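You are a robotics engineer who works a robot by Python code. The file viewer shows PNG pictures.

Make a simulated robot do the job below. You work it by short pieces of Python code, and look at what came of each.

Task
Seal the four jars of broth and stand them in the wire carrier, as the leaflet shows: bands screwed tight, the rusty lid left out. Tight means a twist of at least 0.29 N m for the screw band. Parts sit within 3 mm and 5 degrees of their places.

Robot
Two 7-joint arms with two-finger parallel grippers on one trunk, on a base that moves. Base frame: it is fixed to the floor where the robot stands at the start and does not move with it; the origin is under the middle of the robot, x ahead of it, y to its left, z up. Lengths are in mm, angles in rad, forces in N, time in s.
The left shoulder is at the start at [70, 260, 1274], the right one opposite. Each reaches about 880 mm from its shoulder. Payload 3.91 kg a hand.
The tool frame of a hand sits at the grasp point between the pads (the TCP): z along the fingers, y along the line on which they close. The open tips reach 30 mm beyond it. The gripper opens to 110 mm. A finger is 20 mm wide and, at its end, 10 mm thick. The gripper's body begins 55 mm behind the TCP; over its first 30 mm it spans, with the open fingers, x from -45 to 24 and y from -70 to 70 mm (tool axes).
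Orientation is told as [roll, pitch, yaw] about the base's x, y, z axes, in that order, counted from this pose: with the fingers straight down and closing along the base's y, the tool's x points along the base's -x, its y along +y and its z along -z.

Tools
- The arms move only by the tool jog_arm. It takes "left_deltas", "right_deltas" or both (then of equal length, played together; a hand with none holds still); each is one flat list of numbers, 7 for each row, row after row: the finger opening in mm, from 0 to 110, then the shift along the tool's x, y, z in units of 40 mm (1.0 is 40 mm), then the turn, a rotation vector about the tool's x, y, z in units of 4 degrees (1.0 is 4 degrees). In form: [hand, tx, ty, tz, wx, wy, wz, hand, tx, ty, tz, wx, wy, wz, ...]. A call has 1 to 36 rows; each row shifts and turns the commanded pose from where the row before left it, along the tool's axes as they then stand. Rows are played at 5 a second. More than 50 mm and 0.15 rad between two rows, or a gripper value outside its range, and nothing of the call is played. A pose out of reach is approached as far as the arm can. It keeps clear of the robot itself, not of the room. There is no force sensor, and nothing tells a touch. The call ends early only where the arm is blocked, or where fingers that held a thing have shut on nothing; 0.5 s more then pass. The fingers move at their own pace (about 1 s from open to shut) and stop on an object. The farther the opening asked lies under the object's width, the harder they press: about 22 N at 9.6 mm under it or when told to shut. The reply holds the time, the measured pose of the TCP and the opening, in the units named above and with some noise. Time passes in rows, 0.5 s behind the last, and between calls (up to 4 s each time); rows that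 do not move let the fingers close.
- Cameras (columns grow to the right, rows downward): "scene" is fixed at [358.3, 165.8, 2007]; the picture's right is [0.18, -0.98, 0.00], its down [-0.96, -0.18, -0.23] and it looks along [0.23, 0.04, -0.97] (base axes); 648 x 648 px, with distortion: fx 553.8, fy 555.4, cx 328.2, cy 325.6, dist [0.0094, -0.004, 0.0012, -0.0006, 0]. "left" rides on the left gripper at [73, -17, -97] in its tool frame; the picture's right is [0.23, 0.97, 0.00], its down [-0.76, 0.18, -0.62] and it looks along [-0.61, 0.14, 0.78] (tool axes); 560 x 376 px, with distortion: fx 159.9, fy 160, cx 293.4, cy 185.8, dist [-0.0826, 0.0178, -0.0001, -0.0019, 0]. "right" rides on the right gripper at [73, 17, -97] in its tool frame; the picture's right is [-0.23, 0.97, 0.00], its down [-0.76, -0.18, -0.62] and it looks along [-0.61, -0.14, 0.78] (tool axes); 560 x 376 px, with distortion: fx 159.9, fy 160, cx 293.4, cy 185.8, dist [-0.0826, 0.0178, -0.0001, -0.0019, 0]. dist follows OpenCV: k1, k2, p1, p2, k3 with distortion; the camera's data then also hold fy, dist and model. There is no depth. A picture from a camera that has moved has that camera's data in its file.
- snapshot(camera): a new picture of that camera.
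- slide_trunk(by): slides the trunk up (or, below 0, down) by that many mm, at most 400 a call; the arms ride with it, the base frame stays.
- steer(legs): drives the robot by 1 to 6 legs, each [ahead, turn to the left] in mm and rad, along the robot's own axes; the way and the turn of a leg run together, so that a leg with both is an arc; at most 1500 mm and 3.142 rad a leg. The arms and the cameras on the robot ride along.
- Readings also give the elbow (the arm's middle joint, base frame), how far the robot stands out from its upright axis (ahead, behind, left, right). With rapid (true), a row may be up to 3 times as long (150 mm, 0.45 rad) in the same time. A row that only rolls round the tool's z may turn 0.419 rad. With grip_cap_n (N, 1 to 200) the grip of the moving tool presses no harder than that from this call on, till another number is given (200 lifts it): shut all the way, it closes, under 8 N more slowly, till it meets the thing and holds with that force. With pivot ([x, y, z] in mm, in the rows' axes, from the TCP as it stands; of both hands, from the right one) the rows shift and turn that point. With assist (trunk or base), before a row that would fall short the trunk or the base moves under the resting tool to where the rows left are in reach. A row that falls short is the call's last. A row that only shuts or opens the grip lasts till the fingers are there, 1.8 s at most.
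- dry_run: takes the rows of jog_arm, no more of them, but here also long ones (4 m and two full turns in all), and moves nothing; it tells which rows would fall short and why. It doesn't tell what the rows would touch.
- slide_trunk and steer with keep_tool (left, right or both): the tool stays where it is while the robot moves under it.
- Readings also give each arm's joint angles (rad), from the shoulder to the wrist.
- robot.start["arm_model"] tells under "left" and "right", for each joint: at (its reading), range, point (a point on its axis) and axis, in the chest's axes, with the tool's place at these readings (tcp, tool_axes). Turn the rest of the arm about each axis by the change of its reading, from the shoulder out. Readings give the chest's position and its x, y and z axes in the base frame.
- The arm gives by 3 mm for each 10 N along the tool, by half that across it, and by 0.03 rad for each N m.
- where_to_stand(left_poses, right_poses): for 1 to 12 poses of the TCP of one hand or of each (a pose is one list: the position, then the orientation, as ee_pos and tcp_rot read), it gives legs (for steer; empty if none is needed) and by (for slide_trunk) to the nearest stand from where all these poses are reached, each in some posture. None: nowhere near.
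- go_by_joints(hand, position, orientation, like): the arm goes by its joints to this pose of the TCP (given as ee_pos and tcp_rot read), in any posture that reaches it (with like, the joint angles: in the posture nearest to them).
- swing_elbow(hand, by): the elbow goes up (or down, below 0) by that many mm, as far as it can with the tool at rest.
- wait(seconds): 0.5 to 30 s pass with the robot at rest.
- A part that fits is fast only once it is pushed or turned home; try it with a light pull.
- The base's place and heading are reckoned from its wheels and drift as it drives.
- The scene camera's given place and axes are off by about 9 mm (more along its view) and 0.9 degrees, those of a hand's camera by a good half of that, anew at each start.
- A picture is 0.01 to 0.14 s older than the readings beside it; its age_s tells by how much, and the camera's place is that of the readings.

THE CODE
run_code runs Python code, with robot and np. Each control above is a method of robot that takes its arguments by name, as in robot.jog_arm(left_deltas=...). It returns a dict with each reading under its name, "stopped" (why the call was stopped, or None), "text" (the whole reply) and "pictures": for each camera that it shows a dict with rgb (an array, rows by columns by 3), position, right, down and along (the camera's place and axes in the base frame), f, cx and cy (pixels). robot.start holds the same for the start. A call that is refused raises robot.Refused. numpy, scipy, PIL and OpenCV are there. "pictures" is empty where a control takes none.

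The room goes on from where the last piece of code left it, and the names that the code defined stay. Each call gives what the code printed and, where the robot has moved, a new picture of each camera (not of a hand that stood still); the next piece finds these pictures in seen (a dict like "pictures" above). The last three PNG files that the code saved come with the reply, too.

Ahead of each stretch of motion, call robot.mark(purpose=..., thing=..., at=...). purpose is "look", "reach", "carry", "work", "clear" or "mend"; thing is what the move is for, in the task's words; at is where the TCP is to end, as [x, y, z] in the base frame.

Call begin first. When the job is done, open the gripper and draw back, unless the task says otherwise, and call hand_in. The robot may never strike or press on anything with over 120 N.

Request:
begin()

```text
The code runs in /workdir/runs/start0.
time_s: 0.0
left_ee_pos: [386.0, 502.1, 1112.1]
left_tcp_rot: [-0.001, 0.0, -0.001]
left_opening: 110.0
left_joint angles: [-0.346, 2.162, 0.154, 2.08, -1.077, 0.361, 2.323]
left_elbow: [171.6, 569.7, 1464.9]
right_ee_pos: [317.5, -1.5, 1189.1]
right_tcp_rot: [0.001, 0.0, -0.003]
right_opening: 110.1
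right_joint angles: [2.135, 0.014, -1.445, 2.176, -1.325, 0.527, -2.447]
right_elbow: [388.4, -234.9, 1482.0]
trunk travel left (down, up): [-784.0, 156.0]
robot x, y, heading: [-1.0, -2.5, -0.002]
stands out: [472.0, 284.0, 655.0, 323.0]
chest position: [-0.1, 0.7, 1275.2]
chest axes: [[1.0, 0.0, -0.0001], [0.0, 1.0, -0.0002], [0.0001, 0.0002, 1.0]]
at 0 s; pictures: scene, right, left
```

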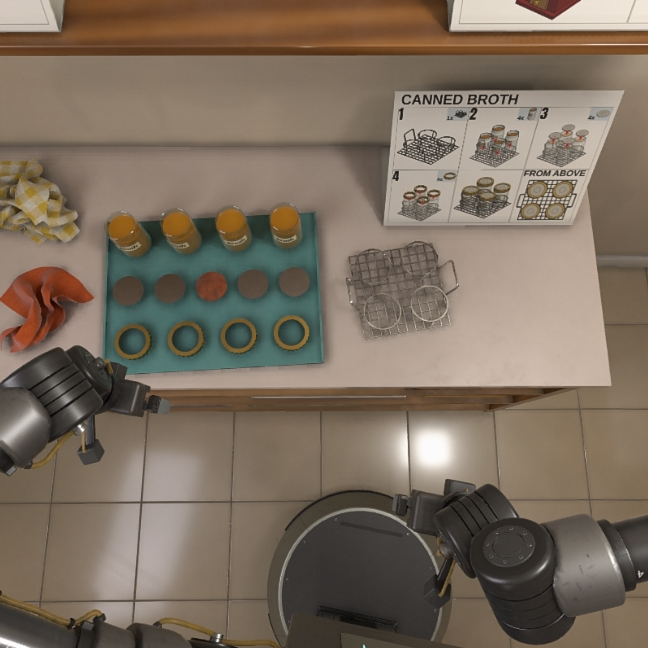

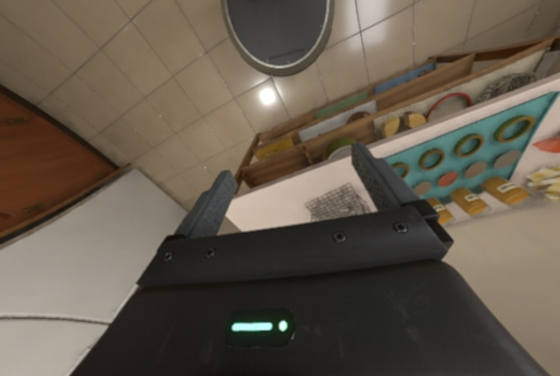

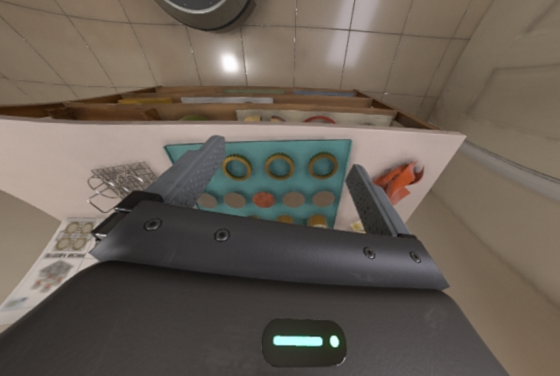

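```python
import cv2, json
from PIL import Image
S=robot.start
print(S.keys())
print(S['arm_model'])
for k,p in S['pictures'].items():
    print(k,{a:b for a,b in p.items() if a!='rgb'})
def crop(im,x0,y0,x1,y1,s,name):
    c=im[y0:y1,x0:x1]
    c=cv2.resize(c,None,fx=s,fy=s,interpolation=cv2.INTER_CUBIC)
    Image.fromarray(c).save(name)
ims=[robot.snapshot(camera='scene') for i in range(8)]
print(ims[0].keys(), ims[0]['text'])
ims=[r['pictures']['scene']['rgb'] for r in ims]
im=np.mean(ims,0).astype(np.uint8)
scene0=im
crop(im,380,85,630,230,5,'a.png')
crop(im,95,195,335,380,5,'b.png')
crop(im,335,230,470,345,8,'c.png')
```

```text
dict_keys(['stopped', 'text', 'time_s', 'left_ee_pos', 'left_tcp_rot', 'left_opening', 'left_joint angles', 'left_elbow', 'right_ee_pos', 'right_tcp_rot', 'right_opening', 'right_joint angles', 'right_elbow', 'trunk travel left (down, up)', 'robot x, y, heading', 'stands out', 'chest position', 'chest axes', 'pictures', 'arm_model'])
{'left': {'at': [-0.34558, 2.16264, 0.15324, 2.07991, -1.076, 0.36093, 2.32303], 'range': [[-1.15192, 2.96706], [-0.40143, 2.56563], [-2.56563, 2.56563], [0.03491, 2.51327], [-1.46608, 1.46608], [-2.00713, 2.00713], [-3.00197, 3.00197]], 'point': [[69.8, 187.5, 0.1], [69.8, 259.9, 0.1], [91.3, 354.1, 59.7], [171.5, 571.2, 192.1], [367.0, 481.3, 100.0], [385.8, 501.3, 27.5], [385.8, 501.3, -27.5]], 'axis': [[0.0, -1.0, -0.0002], [0.9409, 0.0001, -0.3387], [-0.1889, -0.8298, -0.5251], [-0.1341, 0.5515, -0.8233], [-0.6391, -0.6831, -0.3534], [-0.7302, 0.6832, -0.0001], [-0.0003, -0.0001, 1.0]], 'slides': [False, False, False, False, False, False, False], 'tcp': [385.8, 501.3, -162.5], 'tool_axes': [[-1.0, 0.0, -0.0003], [0.0, 1.0, 0.0001], [0.0003, 0.0001, -1.0]]}, 'right': {'at': [2.13454, 0.01466, -1.44513, 2.17608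, -1.32453, 0.52796, -2.44643], 'range': [[-1.15192, 2.96706], [-0.40143, 2.56563], [-2.56563, 2.56563], [0.03491, 2.51327], [-1.46608, 1.46608], [-2.00713, 2.00713], [-3.00197, 3.00197]], 'point': [[69.8, -188.1, 0.0], [69.8, -260.4, 0.0], [165.8, -262.1, 60.7], [387.9, -235.3, 205.7], [286.5, -26.9, 172.6], [316.5, -1.9, 105.6], [316.5, -1.9, 50.6]], 'axis': [[0.0, -1.0, -0.0002], [0.5344, 0.0002, -0.8452], [0.8451, -0.0148, 0.5343], [-0.5317, -0.1256, 0.8375], [0.6639, 0.5523, 0.5043], [-0.6396, 0.7687, 0.0002], [0.0003, 0.0005, -1.0]], 'slides': [False, False, False, False, False, False, False], 'tcp': [316.6, -1.8, -84.4], 'tool_axes': [[-1.0, 0.0012, -0.0003], [0.0012, 1.0, 0.0005], [0.0003, 0.0005, -1.0]]}}
scene {'position': array([ 358.3,  165.8, 2007. ]), 'right': array([ 0.184 , -0.9829,  0.    ]), 'down': array([-0.9554, -0.1788, -0.235 ]), 'along': array([ 0.231 ,  0.0432, -0.972 ]), 'f': 553.8, 'cx': 328.2, 'cy': 325.6, 'fy': 555.4, 'dist': array([ 0.0094, -0.004 ,  0.0012, -0.0006,  0.    ]), 'model': 'radial', 'age_s': 0.123}
right {'position': array([ 244.2,   14.8, 1286.2]), 'right': array([2.265e-01, 9.741e-01, 9.000e-04]), 'down': array([ 0.7603, -0.1772,  0.625 ]), 'along': array([ 0.609 , -0.1409, -0.7806]), 'f': 159.9, 'cx': 293.4, 'cy': 185.8, 'fy': 160.0, 'dist': array([-0.0826,  0.0178, -0.0001, -0.0019,  0.    ]), 'model': 'radial', 'age_s': 0.1}
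left {'position': array([ 314.7,  485.3, 1208.1]), 'right': array([-2.282e-01,  9.736e-01,  6.000e-04]), 'down': array([0.7616, 0.1782, 0.6231]), 'along': array([ 0.6066,  0.1426, -0.7821]), 'f': 159.9, 'cx': 293.4, 'cy': 185.8, 'fy': 160.0, 'dist': array([-0.0826,  0.0178, -0.0001, -0.0019,  0.    ]), 'model': 'radial', 'age_s': 0.117}
dict_keys(['stopped', 'text', 'taken', 'pictures']) taken
at 0 s; pictures: a.png, b.png, c.png
```

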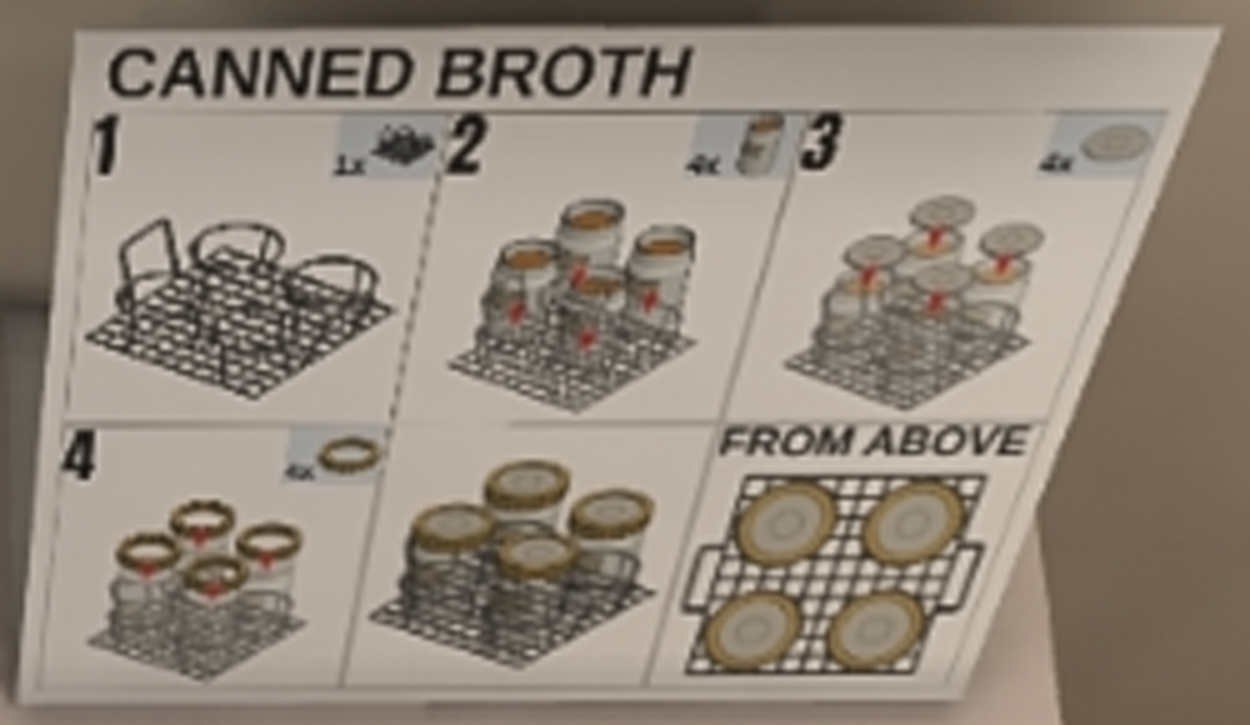

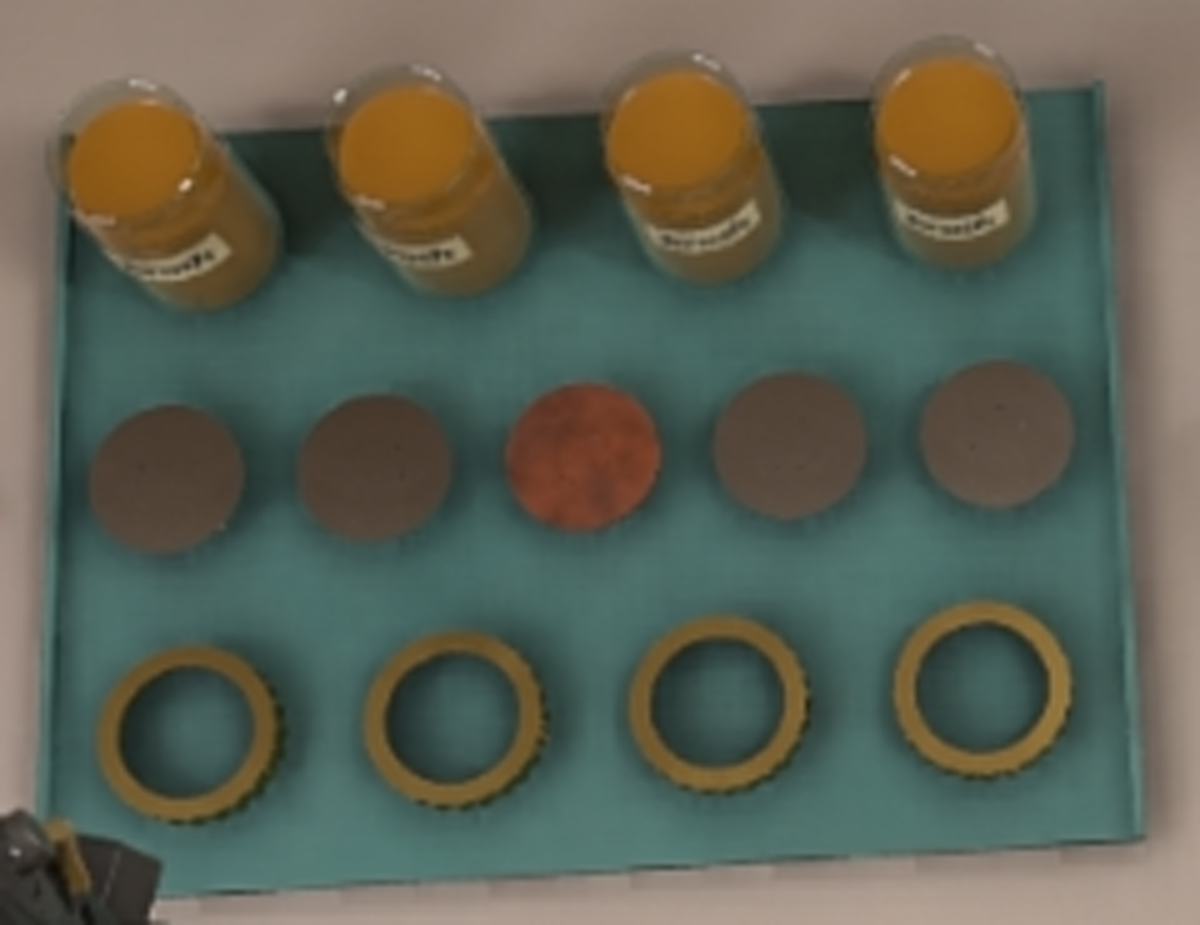

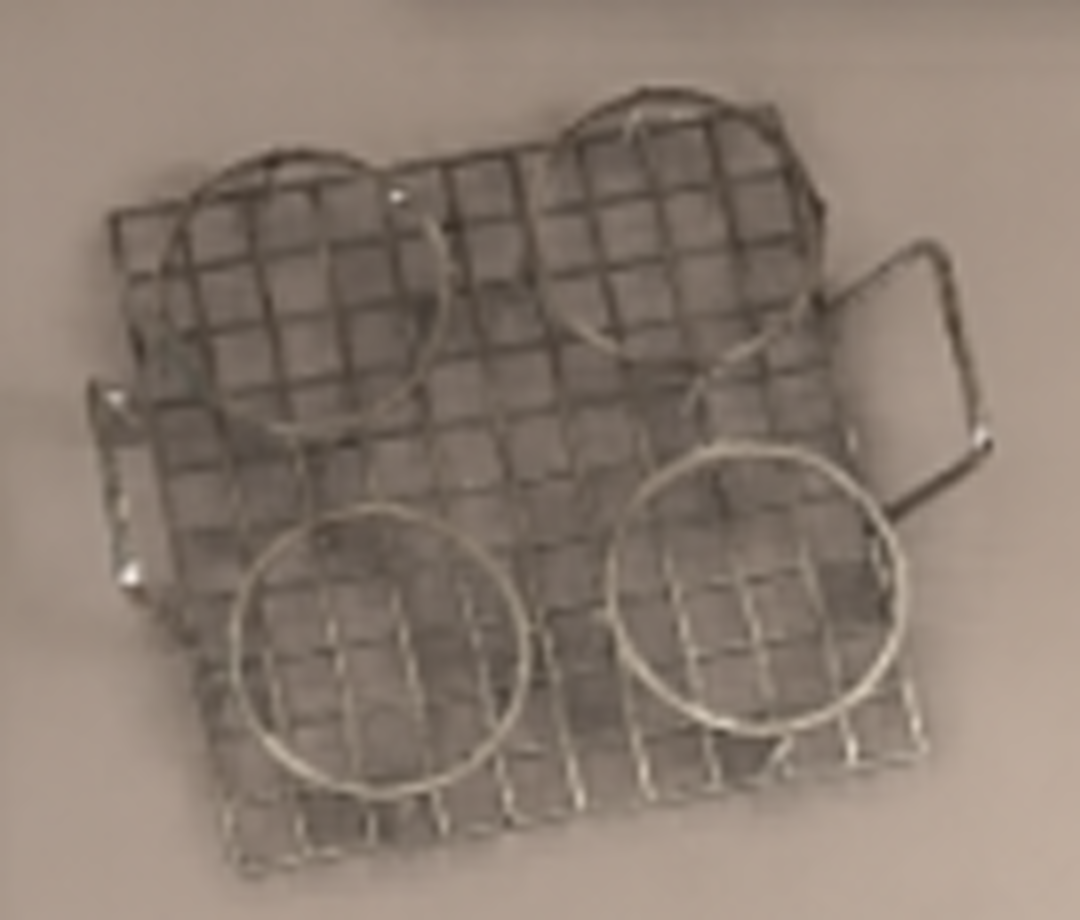

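```python
def snap(cam,n=4):
    ps=[robot.snapshot(camera=cam)['pictures'][cam] for i in range(n)]
    p=dict(ps[0]); p['rgb']=np.mean([q['rgb'] for q in ps],0).round().astype(np.uint8)
    for k in ['position','right','down','along']:
        p[k]=np.mean([q[k] for q in ps],0)
    return p
L0=snap('left',8); R0=snap('right',8); S0=snap('scene',12)
print({a:b for a,b in L0.items() if a!='rgb'})
print({a:b for a,b in R0.items() if a!='rgb'})
crop(L0['rgb'],60,120,440,260,4,'a.png')
crop(R0['rgb'],290,80,560,240,5,'b.png')
crop(S0['rgb'],0,0,648,648,2,'c.png')
```

```text
{'position': array([ 314.7,  485.3, 1208.1]), 'right': array([-2.282e-01,  9.736e-01,  6.000e-04]), 'down': array([0.7616, 0.1782, 0.6231]), 'along': array([ 0.6066,  0.1426, -0.7821]), 'f': 159.9, 'cx': 293.4, 'cy': 185.8, 'fy': 160.0, 'dist': array([-0.0826,  0.0178, -0.0001, -0.0019,  0.    ]), 'model': 'radial', 'age_s': 0.117}
{'position': array([ 244.2,   14.8, 1286.2]), 'right': array([2.265e-01, 9.741e-01, 9.000e-04]), 'down': array([ 0.7603, -0.1772,  0.625 ]), 'along': array([ 0.609 , -0.1409, -0.7806]), 'f': 159.9, 'cx': 293.4, 'cy': 185.8, 'fy': 160.0, 'dist': array([-0.0826,  0.0178, -0.0001, -0.0019,  0.    ]), 'model': 'radial', 'age_s': 0.1}
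at 0 s; pictures: a.png, b.png, c.png
```

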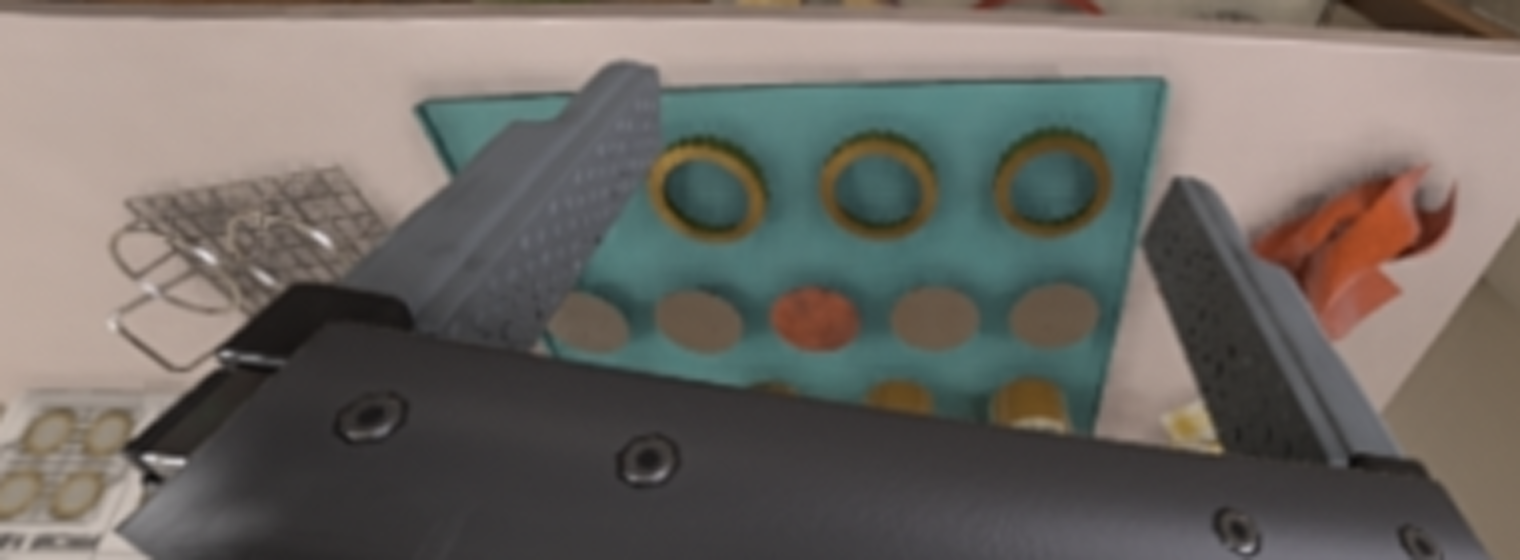

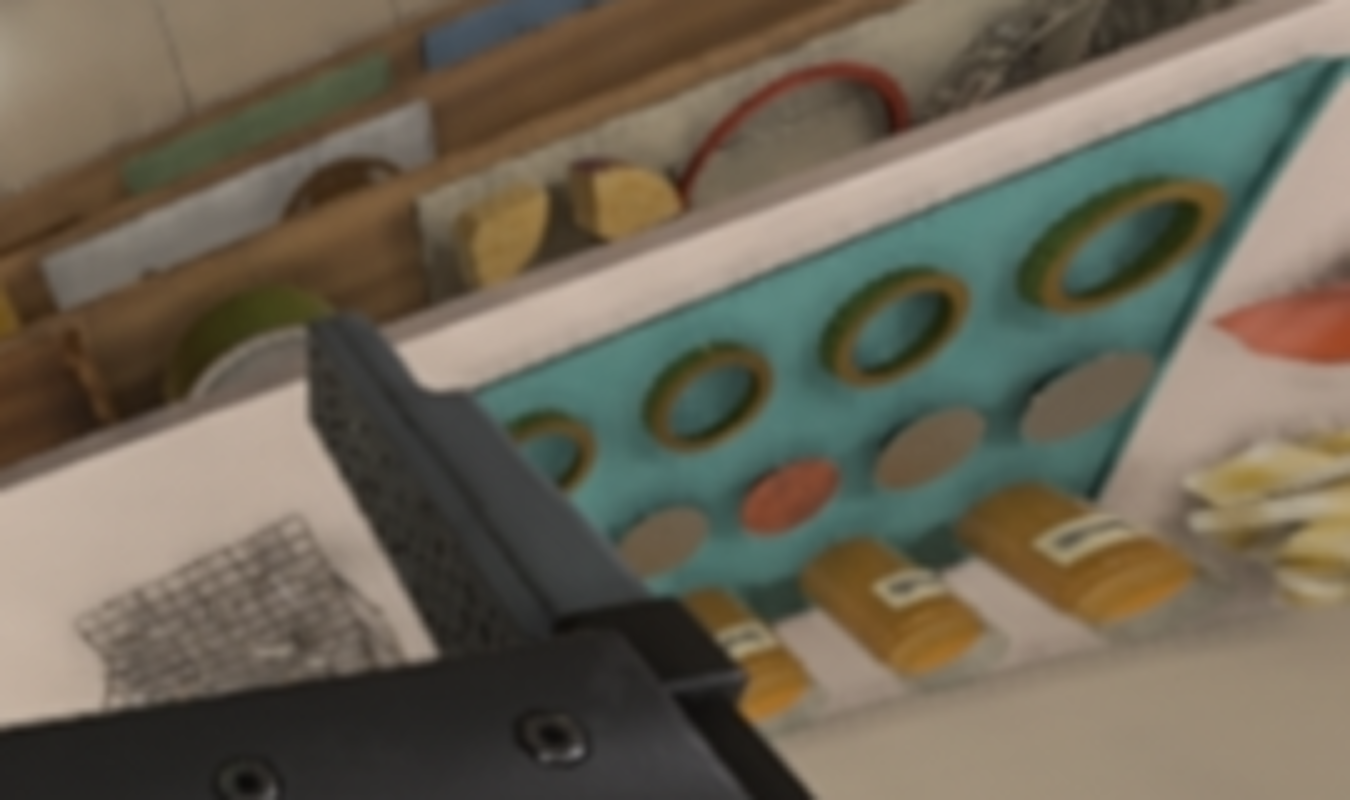

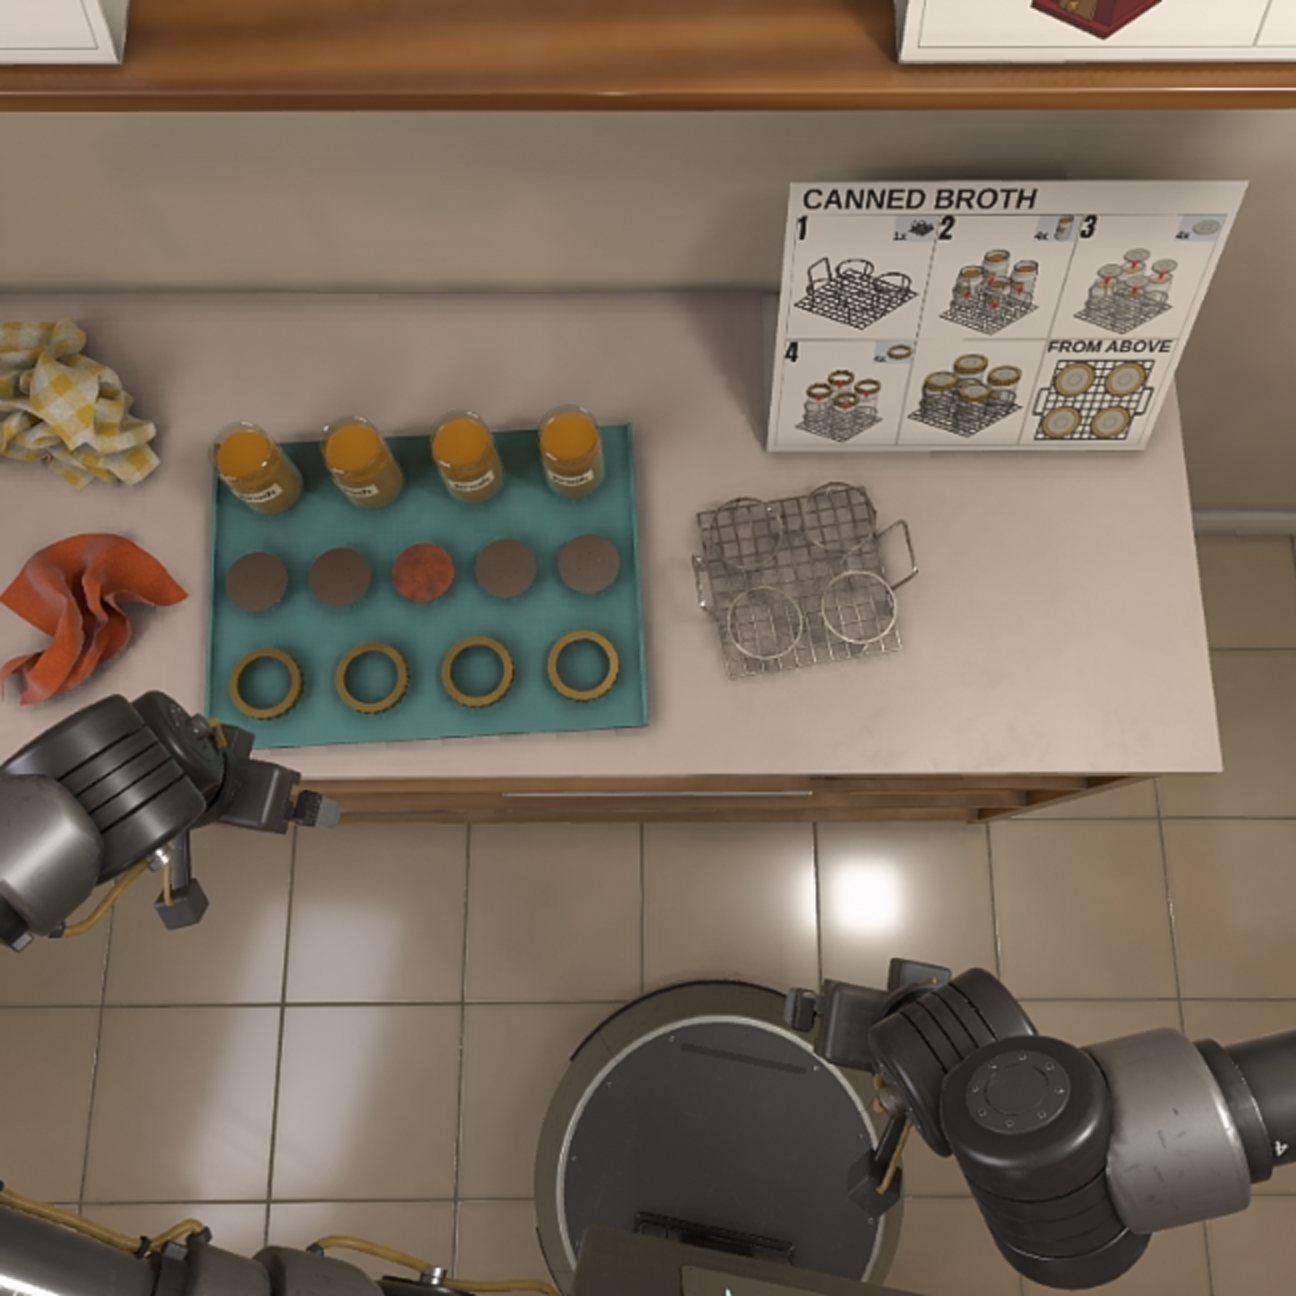

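```python
from scipy.spatial.transform import Rotation as Rot
from scipy.optimize import least_squares
np.set_printoptions(precision=2,suppress=True,linewidth=160)
def K(p): return np.array([[p['f'],0,p['cx']],[0,p['fy'],p['cy']],[0,0,1.]])
def CR(p):
    M=np.array([p['right'],p['down'],p['along']]).T
    u,_,vt=np.linalg.svd(M); return u@vt
def undist(p,uv):
    uv=np.array(uv,float).reshape(-1,2)
    xd=(uv[:,0]-p['cx'])/p['f']; yd=(uv[:,1]-p['cy'])/p['fy']
    k1,k2,p1,p2,k3=p['dist']
    x=xd.copy(); y=yd.copy()
    for i in range(40):
        r2=x*x+y*y; s=1+k1*r2+k2*r2*r2
        x=(xd-(2*p1*x*y+p2*(r2+2*x*x)))/s; y=(yd-(p1*(r2+2*y*y)+2*p2*x*y))/s
    return np.c_[x,y,np.ones(len(x))]
def ray(p,uv):
    d=undist(p,uv)@CR(p).T
    return d/np.linalg.norm(d,axis=1,keepdims=True)
def proj(p,X):
    X=np.array(X,float).reshape(-1,3)
    c=(X-p['position'])@CR(p)
    x=c[:,0]/c[:,2]; y=c[:,1]/c[:,2]
    k1,k2,p1,p2,k3=p['dist']; r2=x*x+y*y; s=1+k1*r2+k2*r2*r2
    xd=x*s+2*p1*x*y+p2*(r2+2*x*x); yd=y*s+p1*(r2+2*y*y)+2*p2*x*y
    return np.c_[xd*p['f']+p['cx'],yd*p['fy']+p['cy']]
def onz(p,uv,z):
    d=ray(p,uv); t=(z-p['position'][2])/d[:,2]
    return p['position']+d*t[:,None]
def tri(obs):
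    A=np.zeros((3,3)); b=np.zeros(3)
    for p,uv in obs:
        d=ray(p,uv)[0]; M=np.eye(3)-np.outer(d,d); A+=M; b+=M@p['position']
    X=np.linalg.solve(A,b)
    return X,[ (proj(p,X)[0]-uv).round(1) for p,uv in obs]
def un(X,Y,x0,y0,s): return np.array([x0+(X+.5)/s-.5,y0+(Y+.5)/s-.5])
sb=lambda X,Y:(S0,un(X,Y,95,195,5))
sc=lambda X,Y:(S0,un(X,Y,335,230,8))
la=lambda X,Y:(L0,un(X,Y,60,120,4))
rb=lambda X,Y:(R0,un(X,Y,290,80,5))
pts={'band1':[sb(187,734),la(1053,188),rb(1131,246)],
'band2':[sb(454,719),la(878,190),rb(900,331)],
'band3':[sb(718,704),la(707,194),rb(712,402)],
'lid1':[sb(167,479),la(1054,315),rb(1088,398)],
'lid2':[sb(376,468),la(935,319),rb(930,449)],
'rust':[sb(584,457),la(815,320),rb(790,497)],
'lid4':[sb(790,445),la(699,322),rb(663,541)],
'carFL':[sc(241,872),la(339,167),rb(298,514)],
'carFR':[sc(927,752),la(126,202),rb(77,624)],
'trayFR':[sb(1144,838),la(416,104)],
'handleRF':[sc(986,443),la(111,325)],
}
for k,o in pts.items(): print(k,*tri(o))
```

```text
band1 [518.02 616.07 854.14] [array([1.4, 2.2]), array([1.2, 3. ]), array([-1.2, -0.8])]
band2 [544.82 504.6  856.51] [array([2. , 2.2]), array([1.3, 3.2]), array([-0.3, -1.1])]
band3 [571.21 395.39 858.85] [array([2. , 2.2]), array([1.3, 3.1]), array([ 0.1, -1.1])]
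lid1 [626.43 655.49 854.55] [array([1. , 1.6]), array([0.9, 2.8]), array([-1.6, -1.3])]
lid2 [647.19 566.49 856.95] [array([1.2, 1.7]), array([1. , 2.4]), array([-1. , -0.9])]
rust [667.84 477.72 858.59] [array([1.6, 1.9]), array([1.1, 2.5]), array([-0.6, -0.9])]
lid4 [688.2  391.02 860.68] [array([1.4, 2.2]), array([1.1, 2.4]), array([-0.5, -0.7])]
carFL [617.78 131.55 840.62] [array([1.3, 2.1]), array([1. , 2.6]), array([ 0.1, -0.9])]
carFR [684.55 -42.26 843.9 ] [array([0.2, 1.5]), array([0.6, 2.4]), array([-0.4, -1. ])]
trayFR [547.65 209.44 849.95] [array([1. , 2.9]), array([1.5, 2.4])]
handleRF [754.88 -38.19 897.1 ] [array([0.8, 1.7]), array([1.2, 1. ])]
at 0 s; pictures: none, as the robot has not moved
```

```python
zt=841
def s2(X,Y): return un(X,Y,0,0,2)
print('edge',onz(S0,[s2(330,778),s2(1222,769)],zt), 'back',onz(S0,[s2(100,293),s2(760,292)],zt))
print('leaflet bottom',onz(S0,[s2(768,451),s2(1143,449)],zt))
print('cabinet foot',onz(S0,[s2(340,823),s2(980,822)],0))
print('carrier corners',onz(S0,[sc(241,872)[1],sc(927,752)[1],sc(775,107)[1],sc(112,215)[1]],zt+2))
for z in [875,885,895]:
    print(z,'rings',onz(S0,[sc(381,651)[1],sc(757,588)[1],sc(303,294)[1],sc(677,229)[1]],z).ravel(), np.linalg.norm(np.diff(onz(S0,[sc(235,651)[1],sc(527,651)[1]],z),axis=0)))
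print('jar bottoms',onz(S0,[sb(203,235)[1],sb(456,222)[1],sb(709,210)[1],sb(962,196)[1]],zt+4))
for z in [930,940,950,960]:
    print(z,'jar tops',onz(S0,[sb(130,153)[1],sb(405,138)[1],sb(678,122)[1],sb(948,108)[1]],z).ravel(),np.linalg.norm(np.diff(onz(S0,[sb(870,108)[1],sb(1027,108)[1]],z),axis=0)))
print('band d',np.linalg.norm(np.diff(onz(S0,[sb(893,688)[1],sb(1072,688)[1]],858),axis=0)),np.linalg.norm(np.diff(onz(S0,[sb(915,688)[1],sb(1050,688)[1]],858),axis=0)),'lid',np.linalg.norm(np.diff(onz(S0,[sb(920,434)[1],sb(1074,434)[1]],858),axis=0)))
print('base', onz(S0,[s2(535,1180),s2(715,981),s2(905,1200)],200),onz(S0,[s2(535,1180),s2(715,981),s2(905,1200)],300))
AM=S['arm_model']
def fk(h,q,all=False):
    m=AM[h]; R=np.eye(3); t=np.zeros(3); P=[]
    for i in range(7):
        a=np.array(m['axis'][i]); a/=np.linalg.norm(a); p=np.array(m['point'][i])
        P.append(R@p+t)
        Ri=Rot.from_rotvec(a*(q[i]-m['at'][i])).as_matrix()
        t=t+R@(p-Ri@p); R=R@Ri
    T=np.array(m['tool_axes']).T
    if all: return R@np.array(m['tcp'])+t,R@T,np.array(P)
    return R@np.array(m['tcp'])+t,R@T
for h in ['left','right']:
    print(fk(h,[0,0,0,0.035,0,0,0],True))
```

```text
edge [[ 438.21  530.72  841.  ]
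 [ 620.73 -391.39  841.  ]] back [[ 939.71  938.07  841.  ]
 [1084.03  178.29  841.  ]]
leaflet bottom [[ 887.86  136.84  841.  ]
 [ 968.38 -280.02  841.  ]]
cabinet foot [[ 420.98  755.9     0.  ]
 [ 633.9  -373.13    0.  ]]
carrier corners [[621.26 135.18 843.  ]
 [688.11 -41.63 843.  ]
 [864.61  24.89 843.  ]
 [798.82 202.03 843.  ]]
875 rings [679.65 109.67 875.   715.1   14.34 875.   773.99 146.4  875.   810.94  49.9  875.  ] 77.26198285004867
885 rings [676.81 110.16 885.   711.95  15.68 885.   770.32 146.58 885.   806.95  50.92 885.  ] 76.57945649978325
895 rings [673.98 110.66 895.   708.79  17.01 895.   766.65 146.75 895.   802.95  51.95 895.  ] 75.89693014951774
jar bottoms [[744.76 677.37 845.  ]
 [771.61 567.81 845.  ]
 [798.09 457.73 845.  ]
 [825.6  347.47 845.  ]]
930 jar tops [746.21 679.47 930.   773.89 568.47 930.   801.98 457.89 930.   829.05 347.9  930.  ] 65.94312628463462
940 jar tops [742.61 674.7  940.   770.04 564.73 940.   797.86 455.18 940.   824.68 346.21 940.  ] 65.33084098951261
950 jar tops [739.01 669.94 950.   766.18 560.99 950.   793.74 452.47 950.   820.31 344.52 950.  ] 64.71855569439069
960 jar tops [735.4  665.17 960.   762.32 557.25 960.   789.62 449.75 960.   815.94 342.83 960.  ] 64.10627039926874
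band d 76.16668460752662 57.4443767923027 lid 67.01981387060147
base [[ -45.03  276.2   200.  ]
 [ 285.3    59.56  200.  ]
 [  29.97 -273.38  200.  ]] [[ -22.71  270.09  300.  ]
 [ 289.34   65.44  300.  ]
 [  48.14 -249.07  300.  ]]
(array([  87.34,  260.11, -878.55]), array([[-1.  , -0.  ,  0.04],
       [-0.  ,  1.  ,  0.  ],
       [-0.04,  0.  , -1.  ]]), array([[  69.8 ,  187.5 ,    0.1 ],
       [  69.8 ,  259.9 ,    0.1 ],
       [  69.86,  259.93, -113.42],
       [ 100.88,  260.01, -378.25],
       [  78.05,  260.03, -611.19],
       [  80.71,  260.09, -688.67],
       [  82.65,  260.1 , -743.64]]))
(array([  87.4 , -260.23, -878.77]), array([[-1.  ,  0.  ,  0.04],
       [ 0.  ,  1.  ,  0.  ],
       [-0.04,  0.  , -1.  ]]), array([[  69.8 , -188.1 ,    0.  ],
       [  69.81, -260.4 ,   -0.02],
       [  69.82, -260.4 , -113.62],
       [ 100.8 , -260.34, -378.4 ],
       [  77.87, -260.32, -611.39],
       [  80.65, -260.32, -688.89],
       [  82.61, -260.29, -743.85]]))
at 0 s; pictures: none, as the robot has not moved
```

```python
R0T=np.diag([-1.,1,-1])
def rpy2R(r): return Rot.from_euler('xyz',r).as_matrix()@R0T
def R2rpy(R): return Rot.from_matrix(R@R0T).as_euler('xyz')
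def Rz(a): return Rot.from_euler('z',a).as_matrix()
def down(yaw): return Rz(yaw)@R0T
def side(az,pitch):
    # fingers point along azimuth az, pitched down by pitch; camera on top
    z=np.array([np.cos(az)*np.cos(pitch),np.sin(az)*np.cos(pitch),-np.sin(pitch)])
    x=np.array([np.cos(az)*np.sin(pitch),np.sin(az)*np.sin(pitch),np.cos(pitch)])
    return np.c_[x,np.cross(z,x),z]
_M={h:(np.array(AM[h]['axis'])/np.linalg.norm(AM[h]['axis'],axis=1)[:,None],np.array(AM[h]['point']),np.array(AM[h]['at']),np.array(AM[h]['range']),np.array(AM[h]['tcp']),np.array(AM[h]['tool_axes']).T) for h in AM}
def rod(a,t):
    Kx=np.array([[0,-a[2],a[1]],[a[2],0,-a[0]],[-a[1],a[0],0]]); return np.eye(3)+np.sin(t)*Kx+(1-np.cos(t))*Kx@Kx
def fkj(h,q):
    A,P0,at,rg,tcp,T=_M[h]; R=np.eye(3); t=np.zeros(3); P=np.zeros((7,3)); Z=np.zeros((7,3))
    for i in range(7):
        P[i]=R@P0[i]+t; Z[i]=R@A[i]; Ri=rod(A[i],q[i]-at[i]); t=t+R@(P0[i]-Ri@P0[i]); R=R@Ri
    p=R@tcp+t
    return p,R@T,np.r_[np.cross(Z,p-P).T,Z.T*200],P
def ik(h,p,R,q0,it=60,mg=0.05):
    q=np.array(q0,float); rg=_M[h][3]
    for k in range(it):
        pp,RR,J,P=fkj(h,q); e=np.r_[p-pp,200*cv2.Rodrigues(R@RR.T)[0].ravel()]
        if np.linalg.norm(e)<0.2: break
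        dq=J.T@np.linalg.solve(J@J.T+100*np.eye(6),e)
        bad=((q+dq<rg[:,0]+mg)&(dq<0))|((q+dq>rg[:,1]-mg)&(dq>0))
        if bad.any():
            J2=J.copy(); J2[:,bad]=0; dq2=J2.T@np.linalg.solve(J2@J2.T+100*np.eye(6),e); dq2[bad]=dq[bad]; dq=dq2
        dq*=min(1,0.4/np.abs(dq).max())
        q=np.clip(q+dq,rg[:,0]+mg,rg[:,1]-mg)
    return q,np.linalg.norm(e)
rng=np.random.default_rng(0)
def iks(h,p,R,chest,hd,n=12):
    pc=Rz(-hd)@(np.array(p)-chest); Rc=Rz(-hd)@R; rg=_M[h][3]; out=[]
    for i in range(n):
        q,e=ik(h,pc,Rc,rng.uniform(rg[:,0],rg[:,1]))
        if e<0.5: out.append((np.minimum(q-rg[:,0],rg[:,1]-q).min(),q,Rz(hd)@fkj(h,q)[3][3]+chest))
    out.sort(key=lambda a:-a[0]); return out
D=np.radians
nn=np.array([0.981,0.194,0]); ll=np.array([-0.194,0.981,0])
ring={'NL':[677,108],'NR':[712,14],'FL':[771,144],'FR':[807,49]}
ca=D(20.7)
hd=D(11); chest=nn*215+ll*10+[0,0,1200]
tests=[('left',[745,678,920],down(D(15))),('left',[825,346,920],down(D(10))),('left',ring['FR']+[1000],down(0)),('left',[518,616,872],down(0)),
('right',ring['FL']+[950],down(0)),('right',[597,286,872],down(0)),('right',[571,395,872],down(0)),
('right',ring['FR']+[895],side(ca+D(90),D(18))),('right',ring['FR']+[895],side(ca+D(115),D(18))),('right',ring['NR']+[895],side(ca+D(30),D(18))),('right',ring['NR']+[895],side(ca+D(90),D(18))),('right',ring['NL']+[895],side(ca+D(10),D(18))),
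('left',ring['FL']+[895],side(ca-D(90),D(18))),('left',ring['FL']+[895],side(ca-D(120),D(18))),('left',ring['NL']+[895],side(ca-D(40),D(18))),('left',ring['NL']+[895],side(ca-D(90),D(18)))]
for h,p,R in tests:
    o=iks(h,p,R,chest,hd,20); print(h,p,R[:,2],len(o),o[0] if o else None)
```

```text
left [745, 678, 920] [ 0.  0. -1.] 5 (np.float64(0.2213795582313982), array([ 1.71,  0.31,  2.34,  0.65,  1.11,  0.71, -2.58]), array([ 549.04,  520.69, 1226.51]))
left [825, 346, 920] [ 0.  0. -1.] 6 (np.float64(0.3026727935547415), array([ 1.74,  0.1 , -2.18,  0.96, -1.16,  0.47,  2.45]), array([ 594.98,  404.81, 1246.73]))
left [807, 49, 1000] [ 0.  0. -1.] 0 None
left [518, 616, 872] [ 0.  0. -1.] 9 (np.float64(0.38831409434266106), array([1.78, 0.03, 2.09, 1.93, 1.01, 0.02, 2.61]), array([ 586.26,  428.61, 1262.54]))
right [771, 144, 950] [ 0.  0. -1.] 2 (np.float64(0.0970530801826599), array([ 2.03, -0.19, -2.47,  1.4 , -0.64,  0.59, -2.85]), array([ 644.33,  -37.67, 1341.78]))
right [597, 286, 872] [ 0.  0. -1.] 0 None
right [571, 395, 872] [ 0.  0. -1.] 0 None
right [807, 49, 895] [-0.34  0.89 -0.31] 10 (np.float64(0.6810301925869666), array([ 1.27,  0.57, -1.71,  1.19, -0.42,  0.95, -2.32]), array([ 673.71, -306.05, 1096.23]))
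right [807, 49, 895] [-0.68  0.66 -0.31] 3 (np.float64(0.40404050446857287), array([ 1.34,  0.28, -2.16,  0.7 ,  0.22,  1.59, -1.97]), array([ 693.05, -202.01, 1099.26]))
right [712, 14, 895] [ 0.6   0.74 -0.31] 4 (np.float64(0.3219924921611459), array([ 0.01,  0.17,  0.04,  2.19, -0.99, -0.62, -2.48]), array([ 374.26, -247.63,  827.58]))
right [712, 14, 895] [-0.34  0.89 -0.31] 4 (np.float64(0.7273611649913672), array([ 1.28,  0.8 , -1.84,  1.65, -0.23,  0.72, -2.24]), array([ 640.35, -385.6 , 1109.96]))
right [677, 108, 895] [ 0.82  0.49 -0.31] 7 (np.float64(0.252198047272155), array([-0.14, -0.11, -0.59,  2.19,  0.4 , -0.8 ,  2.75]), array([ 288.77, -137.23,  826.09]))
left [771, 144, 895] [ 0.34 -0.89 -0.31] 5 (np.float64(0.88349562110864), array([ 1.07,  0.49, -1.49,  1.53, -0.29,  0.23, -2.12]), array([ 500.84,  527.21, 1036.81]))
left [771, 144, 895] [-0.15 -0.94 -0.31] 5 (np.float64(0.6236984260882332), array([ 1.28,  0.27, -1.71,  1.03, -0.52,  0.97, -2.38]), array([ 564.2 ,  456.62, 1088.99]))
left [677, 108, 895] [ 0.9  -0.31 -0.31] 8 (np.float64(0.11963109545531037), array([ 1.64, -0.2 , -2.45,  2.08, -0.69, -1.59, -0.04]), array([ 606.94,  298.81, 1201.19]))
left [677, 108, 895] [ 0.34 -0.89 -0.31] 5 (np.float64(0.6399902356336611), array([ 0.87,  0.55, -1.34,  1.87, -0.36, -0.07, -2.19]), array([454.65, 538.21, 987.81]))
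at 0 s; pictures: none, as the robot has not moved
```

```python
import time
def best(h,p,R,chest,hd,q0,free7=True):
    pc=Rz(-hd)@(np.array(p)-chest); Rc=Rz(-hd)@R
    res=None
    q=q0
    for mg in [0.02,0.1,0.2,0.3]:
        q,e=ik(h,pc,Rc,q,it=40,mg=mg)
        if e<1: res=mg
        else: break
    return res or 0
qL=[1.7,0.1,-2.1,1.2,-0.8,0.5,0]
def dn(h,p,chest,hd):
    # top-down, any yaw: pick yaw with joint 7 near 0
    R=Rz(hd)@fkj(h,np.array(qL))[1]; yaw=np.arctan2(-R[1,0],-R[0,0])
    return best(h,p,down(yaw),chest,hd,qL)
T=[('left',[745,678,920]),('left',[807,49,1030]),('left',[807,49,920]),('left',[712,14,1030]),('left',[712,14,920]),('right',[771,144,950]),('right',[597,286,872])]
t=time.time()
for cz in [1274,1170]:
  for hdd in [0,11,20]:
    for l in [-120,-80,-40,0]:
        chest=nn*225+ll*l+[0,0,cz]
        print(cz,hdd,l,[dn(h,p,chest,D(hdd)) for h,p in T])
print(time.time()-t)
```

```text
1274 0 -120 [0, 0.3, 0.3, 0.3, 0.3, 0, 0]
1274 0 -80 [0.3, 0.3, 0.3, 0.3, 0.3, 0, 0]
1274 0 -40 [0.3, 0.3, 0.3, 0.3, 0.3, 0, 0]
1274 0 0 [0.3, 0.3, 0.3, 0.3, 0.3, 0, 0]
1274 11 -120 [0, 0.3, 0.3, 0.3, 0.3, 0, 0]
1274 11 -80 [0, 0.3, 0.3, 0.3, 0.3, 0.3, 0]
1274 11 -40 [0, 0.3, 0.3, 0.3, 0.3, 0.3, 0]
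1274 11 0 [0.3, 0, 0, 0.3, 0.3, 0.3, 0]
1274 20 -120 [0, 0.3, 0, 0.3, 0.3, 0.3, 0]
1274 20 -80 [0, 0, 0, 0.3, 0.3, 0.3, 0]
1274 20 -40 [0, 0, 0, 0, 0, 0.3, 0]
1274 20 0 [0, 0, 0, 0, 0, 0.3, 0.3]
1170 0 -120 [0, 0.3, 0.3, 0.3, 0.3, 0, 0]
1170 0 -80 [0.3, 0.3, 0.3, 0.3, 0.3, 0, 0]
1170 0 -40 [0.3, 0.3, 0.3, 0.3, 0.3, 0, 0]
1170 0 0 [0.3, 0.3, 0.3, 0.3, 0.3, 0.02, 0]
1170 11 -120 [0, 0.3, 0.3, 0.3, 0.3, 0, 0]
1170 11 -80 [0, 0.3, 0.3, 0.3, 0.3, 0.3, 0]
1170 11 -40 [0, 0.3, 0.3, 0.3, 0.3, 0.3, 0]
1170 11 0 [0.3, 0, 0, 0.3, 0.3, 0.3, 0]
1170 20 -120 [0, 0.3, 0.3, 0.3, 0.3, 0.3, 0]
1170 20 -80 [0, 0, 0, 0.3, 0.3, 0.3, 0]
1170 20 -40 [0, 0, 0, 0, 0, 0.3, 0.3]
1170 20 0 [0, 0, 0, 0, 0, 0.3, 0.3]
0.6725428104400635
at 0 s; pictures: none, as the robot has not moved
```

```python
robot.mark(purpose='reach',thing='jars of broth',at=[601,502,1112])
r=robot.steer(legs=[[215,0]])
print(r['text']); last=r
```

```text
time_s: 2.1
left_ee_pos: [598.5, 503.6, 1110.1]
left_tcp_rot: [-0.003, 0.001, 0.001]
left_opening: 110.0
left_joint angles: [-0.346, 2.162, 0.154, 2.08, -1.075, 0.361, 2.323]
left_elbow: [383.1, 572.5, 1463.7]
right_ee_pos: [530.3, -1.5, 1189.4]
right_tcp_rot: [0.001, 0.002, -0.002]
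right_opening: 110.1
right_joint angles: [2.135, 0.014, -1.445, 2.176, -1.325, 0.527, -2.447]
right_elbow: [598.2, -233.6, 1482.3]
trunk travel left (down, up): [-784.0, 156.0]
robot x, y, heading: [212.2, 3.8, -0.003]
stands out: [475.0, 284.0, 656.0, 323.0]
chest position: [213.9, 0.9, 1275.1]
chest axes: [[1.0, 0.0017, -0.0022], [-0.0017, 1.0, -0.0004], [0.0022, 0.0004, 1.0]]
at 2 s; pictures: scene, right, left
```

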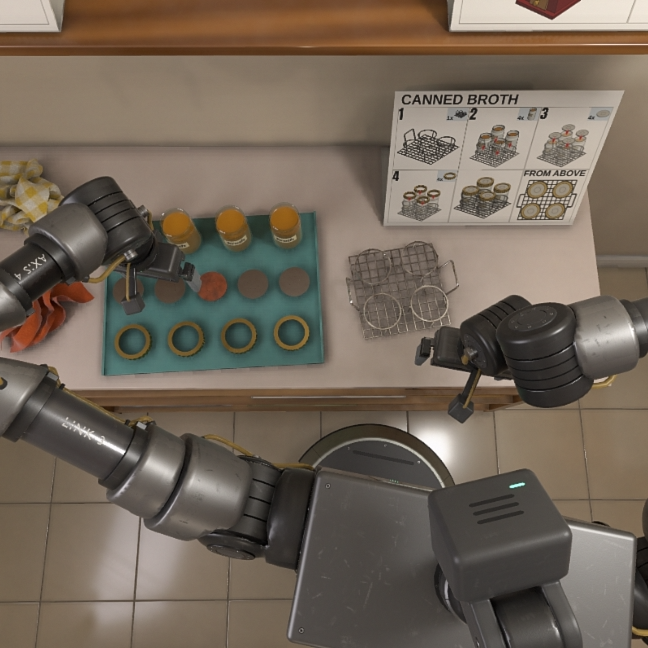

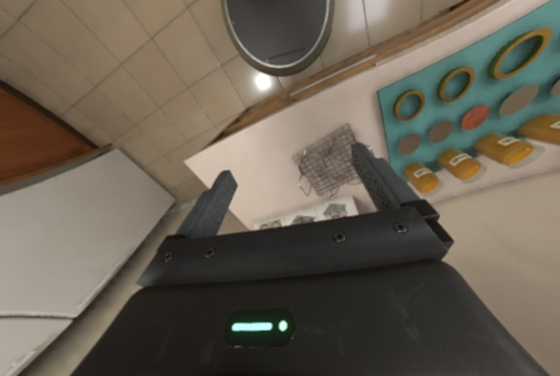

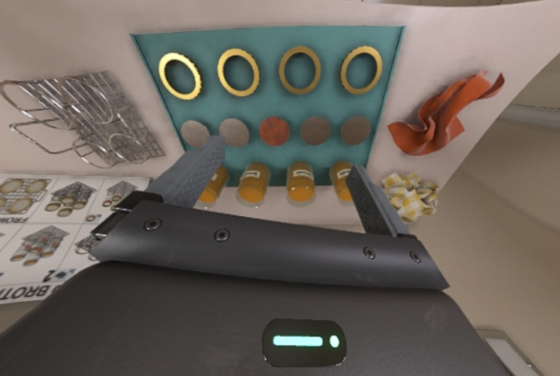

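```python
L1=snap('left',6); R1=snap('right',6); S1=snap('scene',4)
a=robot.snapshot(camera='left'); b=robot.snapshot(camera='left')
print(a['text'],a['taken'],np.abs(a['pictures']['left']['rgb'].astype(int)-b['pictures']['left']['rgb']).mean(),a['pictures']['left']['position'],b['pictures']['left']['position'],seen['left']['position'],last['pictures'].keys())
def virt(p,target,half,size=900,up=None):
    # virtual pinhole view aimed at target; half = half width in mm at the target
    z=np.array(target,float)-p['position']; d=np.linalg.norm(z); z/=d
    up=np.array([1.,0,0.7]) if up is None else np.array(up,float)
    x=np.cross(z,up); x/=np.linalg.norm(x); y=np.cross(z,x)
    f=size/2*d/half
    v=dict(position=p['position'],right=x,down=y,along=z,f=f,fy=f,cx=(size-1)/2,cy=(size-1)/2,dist=np.zeros(5))
    U,V=np.meshgrid(np.arange(size),np.arange(size))
    X=p['position']+((U.ravel()-v['cx'])/f)[:,None]*x+((V.ravel()-v['cy'])/f)[:,None]*y+z
    uv=proj(p,X).reshape(size,size,2).astype(np.float32)
    v['rgb']=cv2.remap(p['rgb'],uv[...,0],uv[...,1],cv2.INTER_CUBIC)
    return v
def save(im,n): Image.fromarray(im).save(n)
save(virt(L1,[750,520,870],150)['rgb'],'a.png')
save(virt(L1,[740,80,860],140,up=[0,0,1])['rgb'],'b.png')
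save(virt(R1,[720,340,860],190,up=[0,0,1])['rgb'],'c.png')
```

```text
taken  6.613828204154002 [ 526.1  486.2 1207.8] [ 526.1  486.2 1207.8] [ 526.1  486.2 1207.8] dict_keys([])
at 2 s; pictures: a.png, b.png, c.png
```

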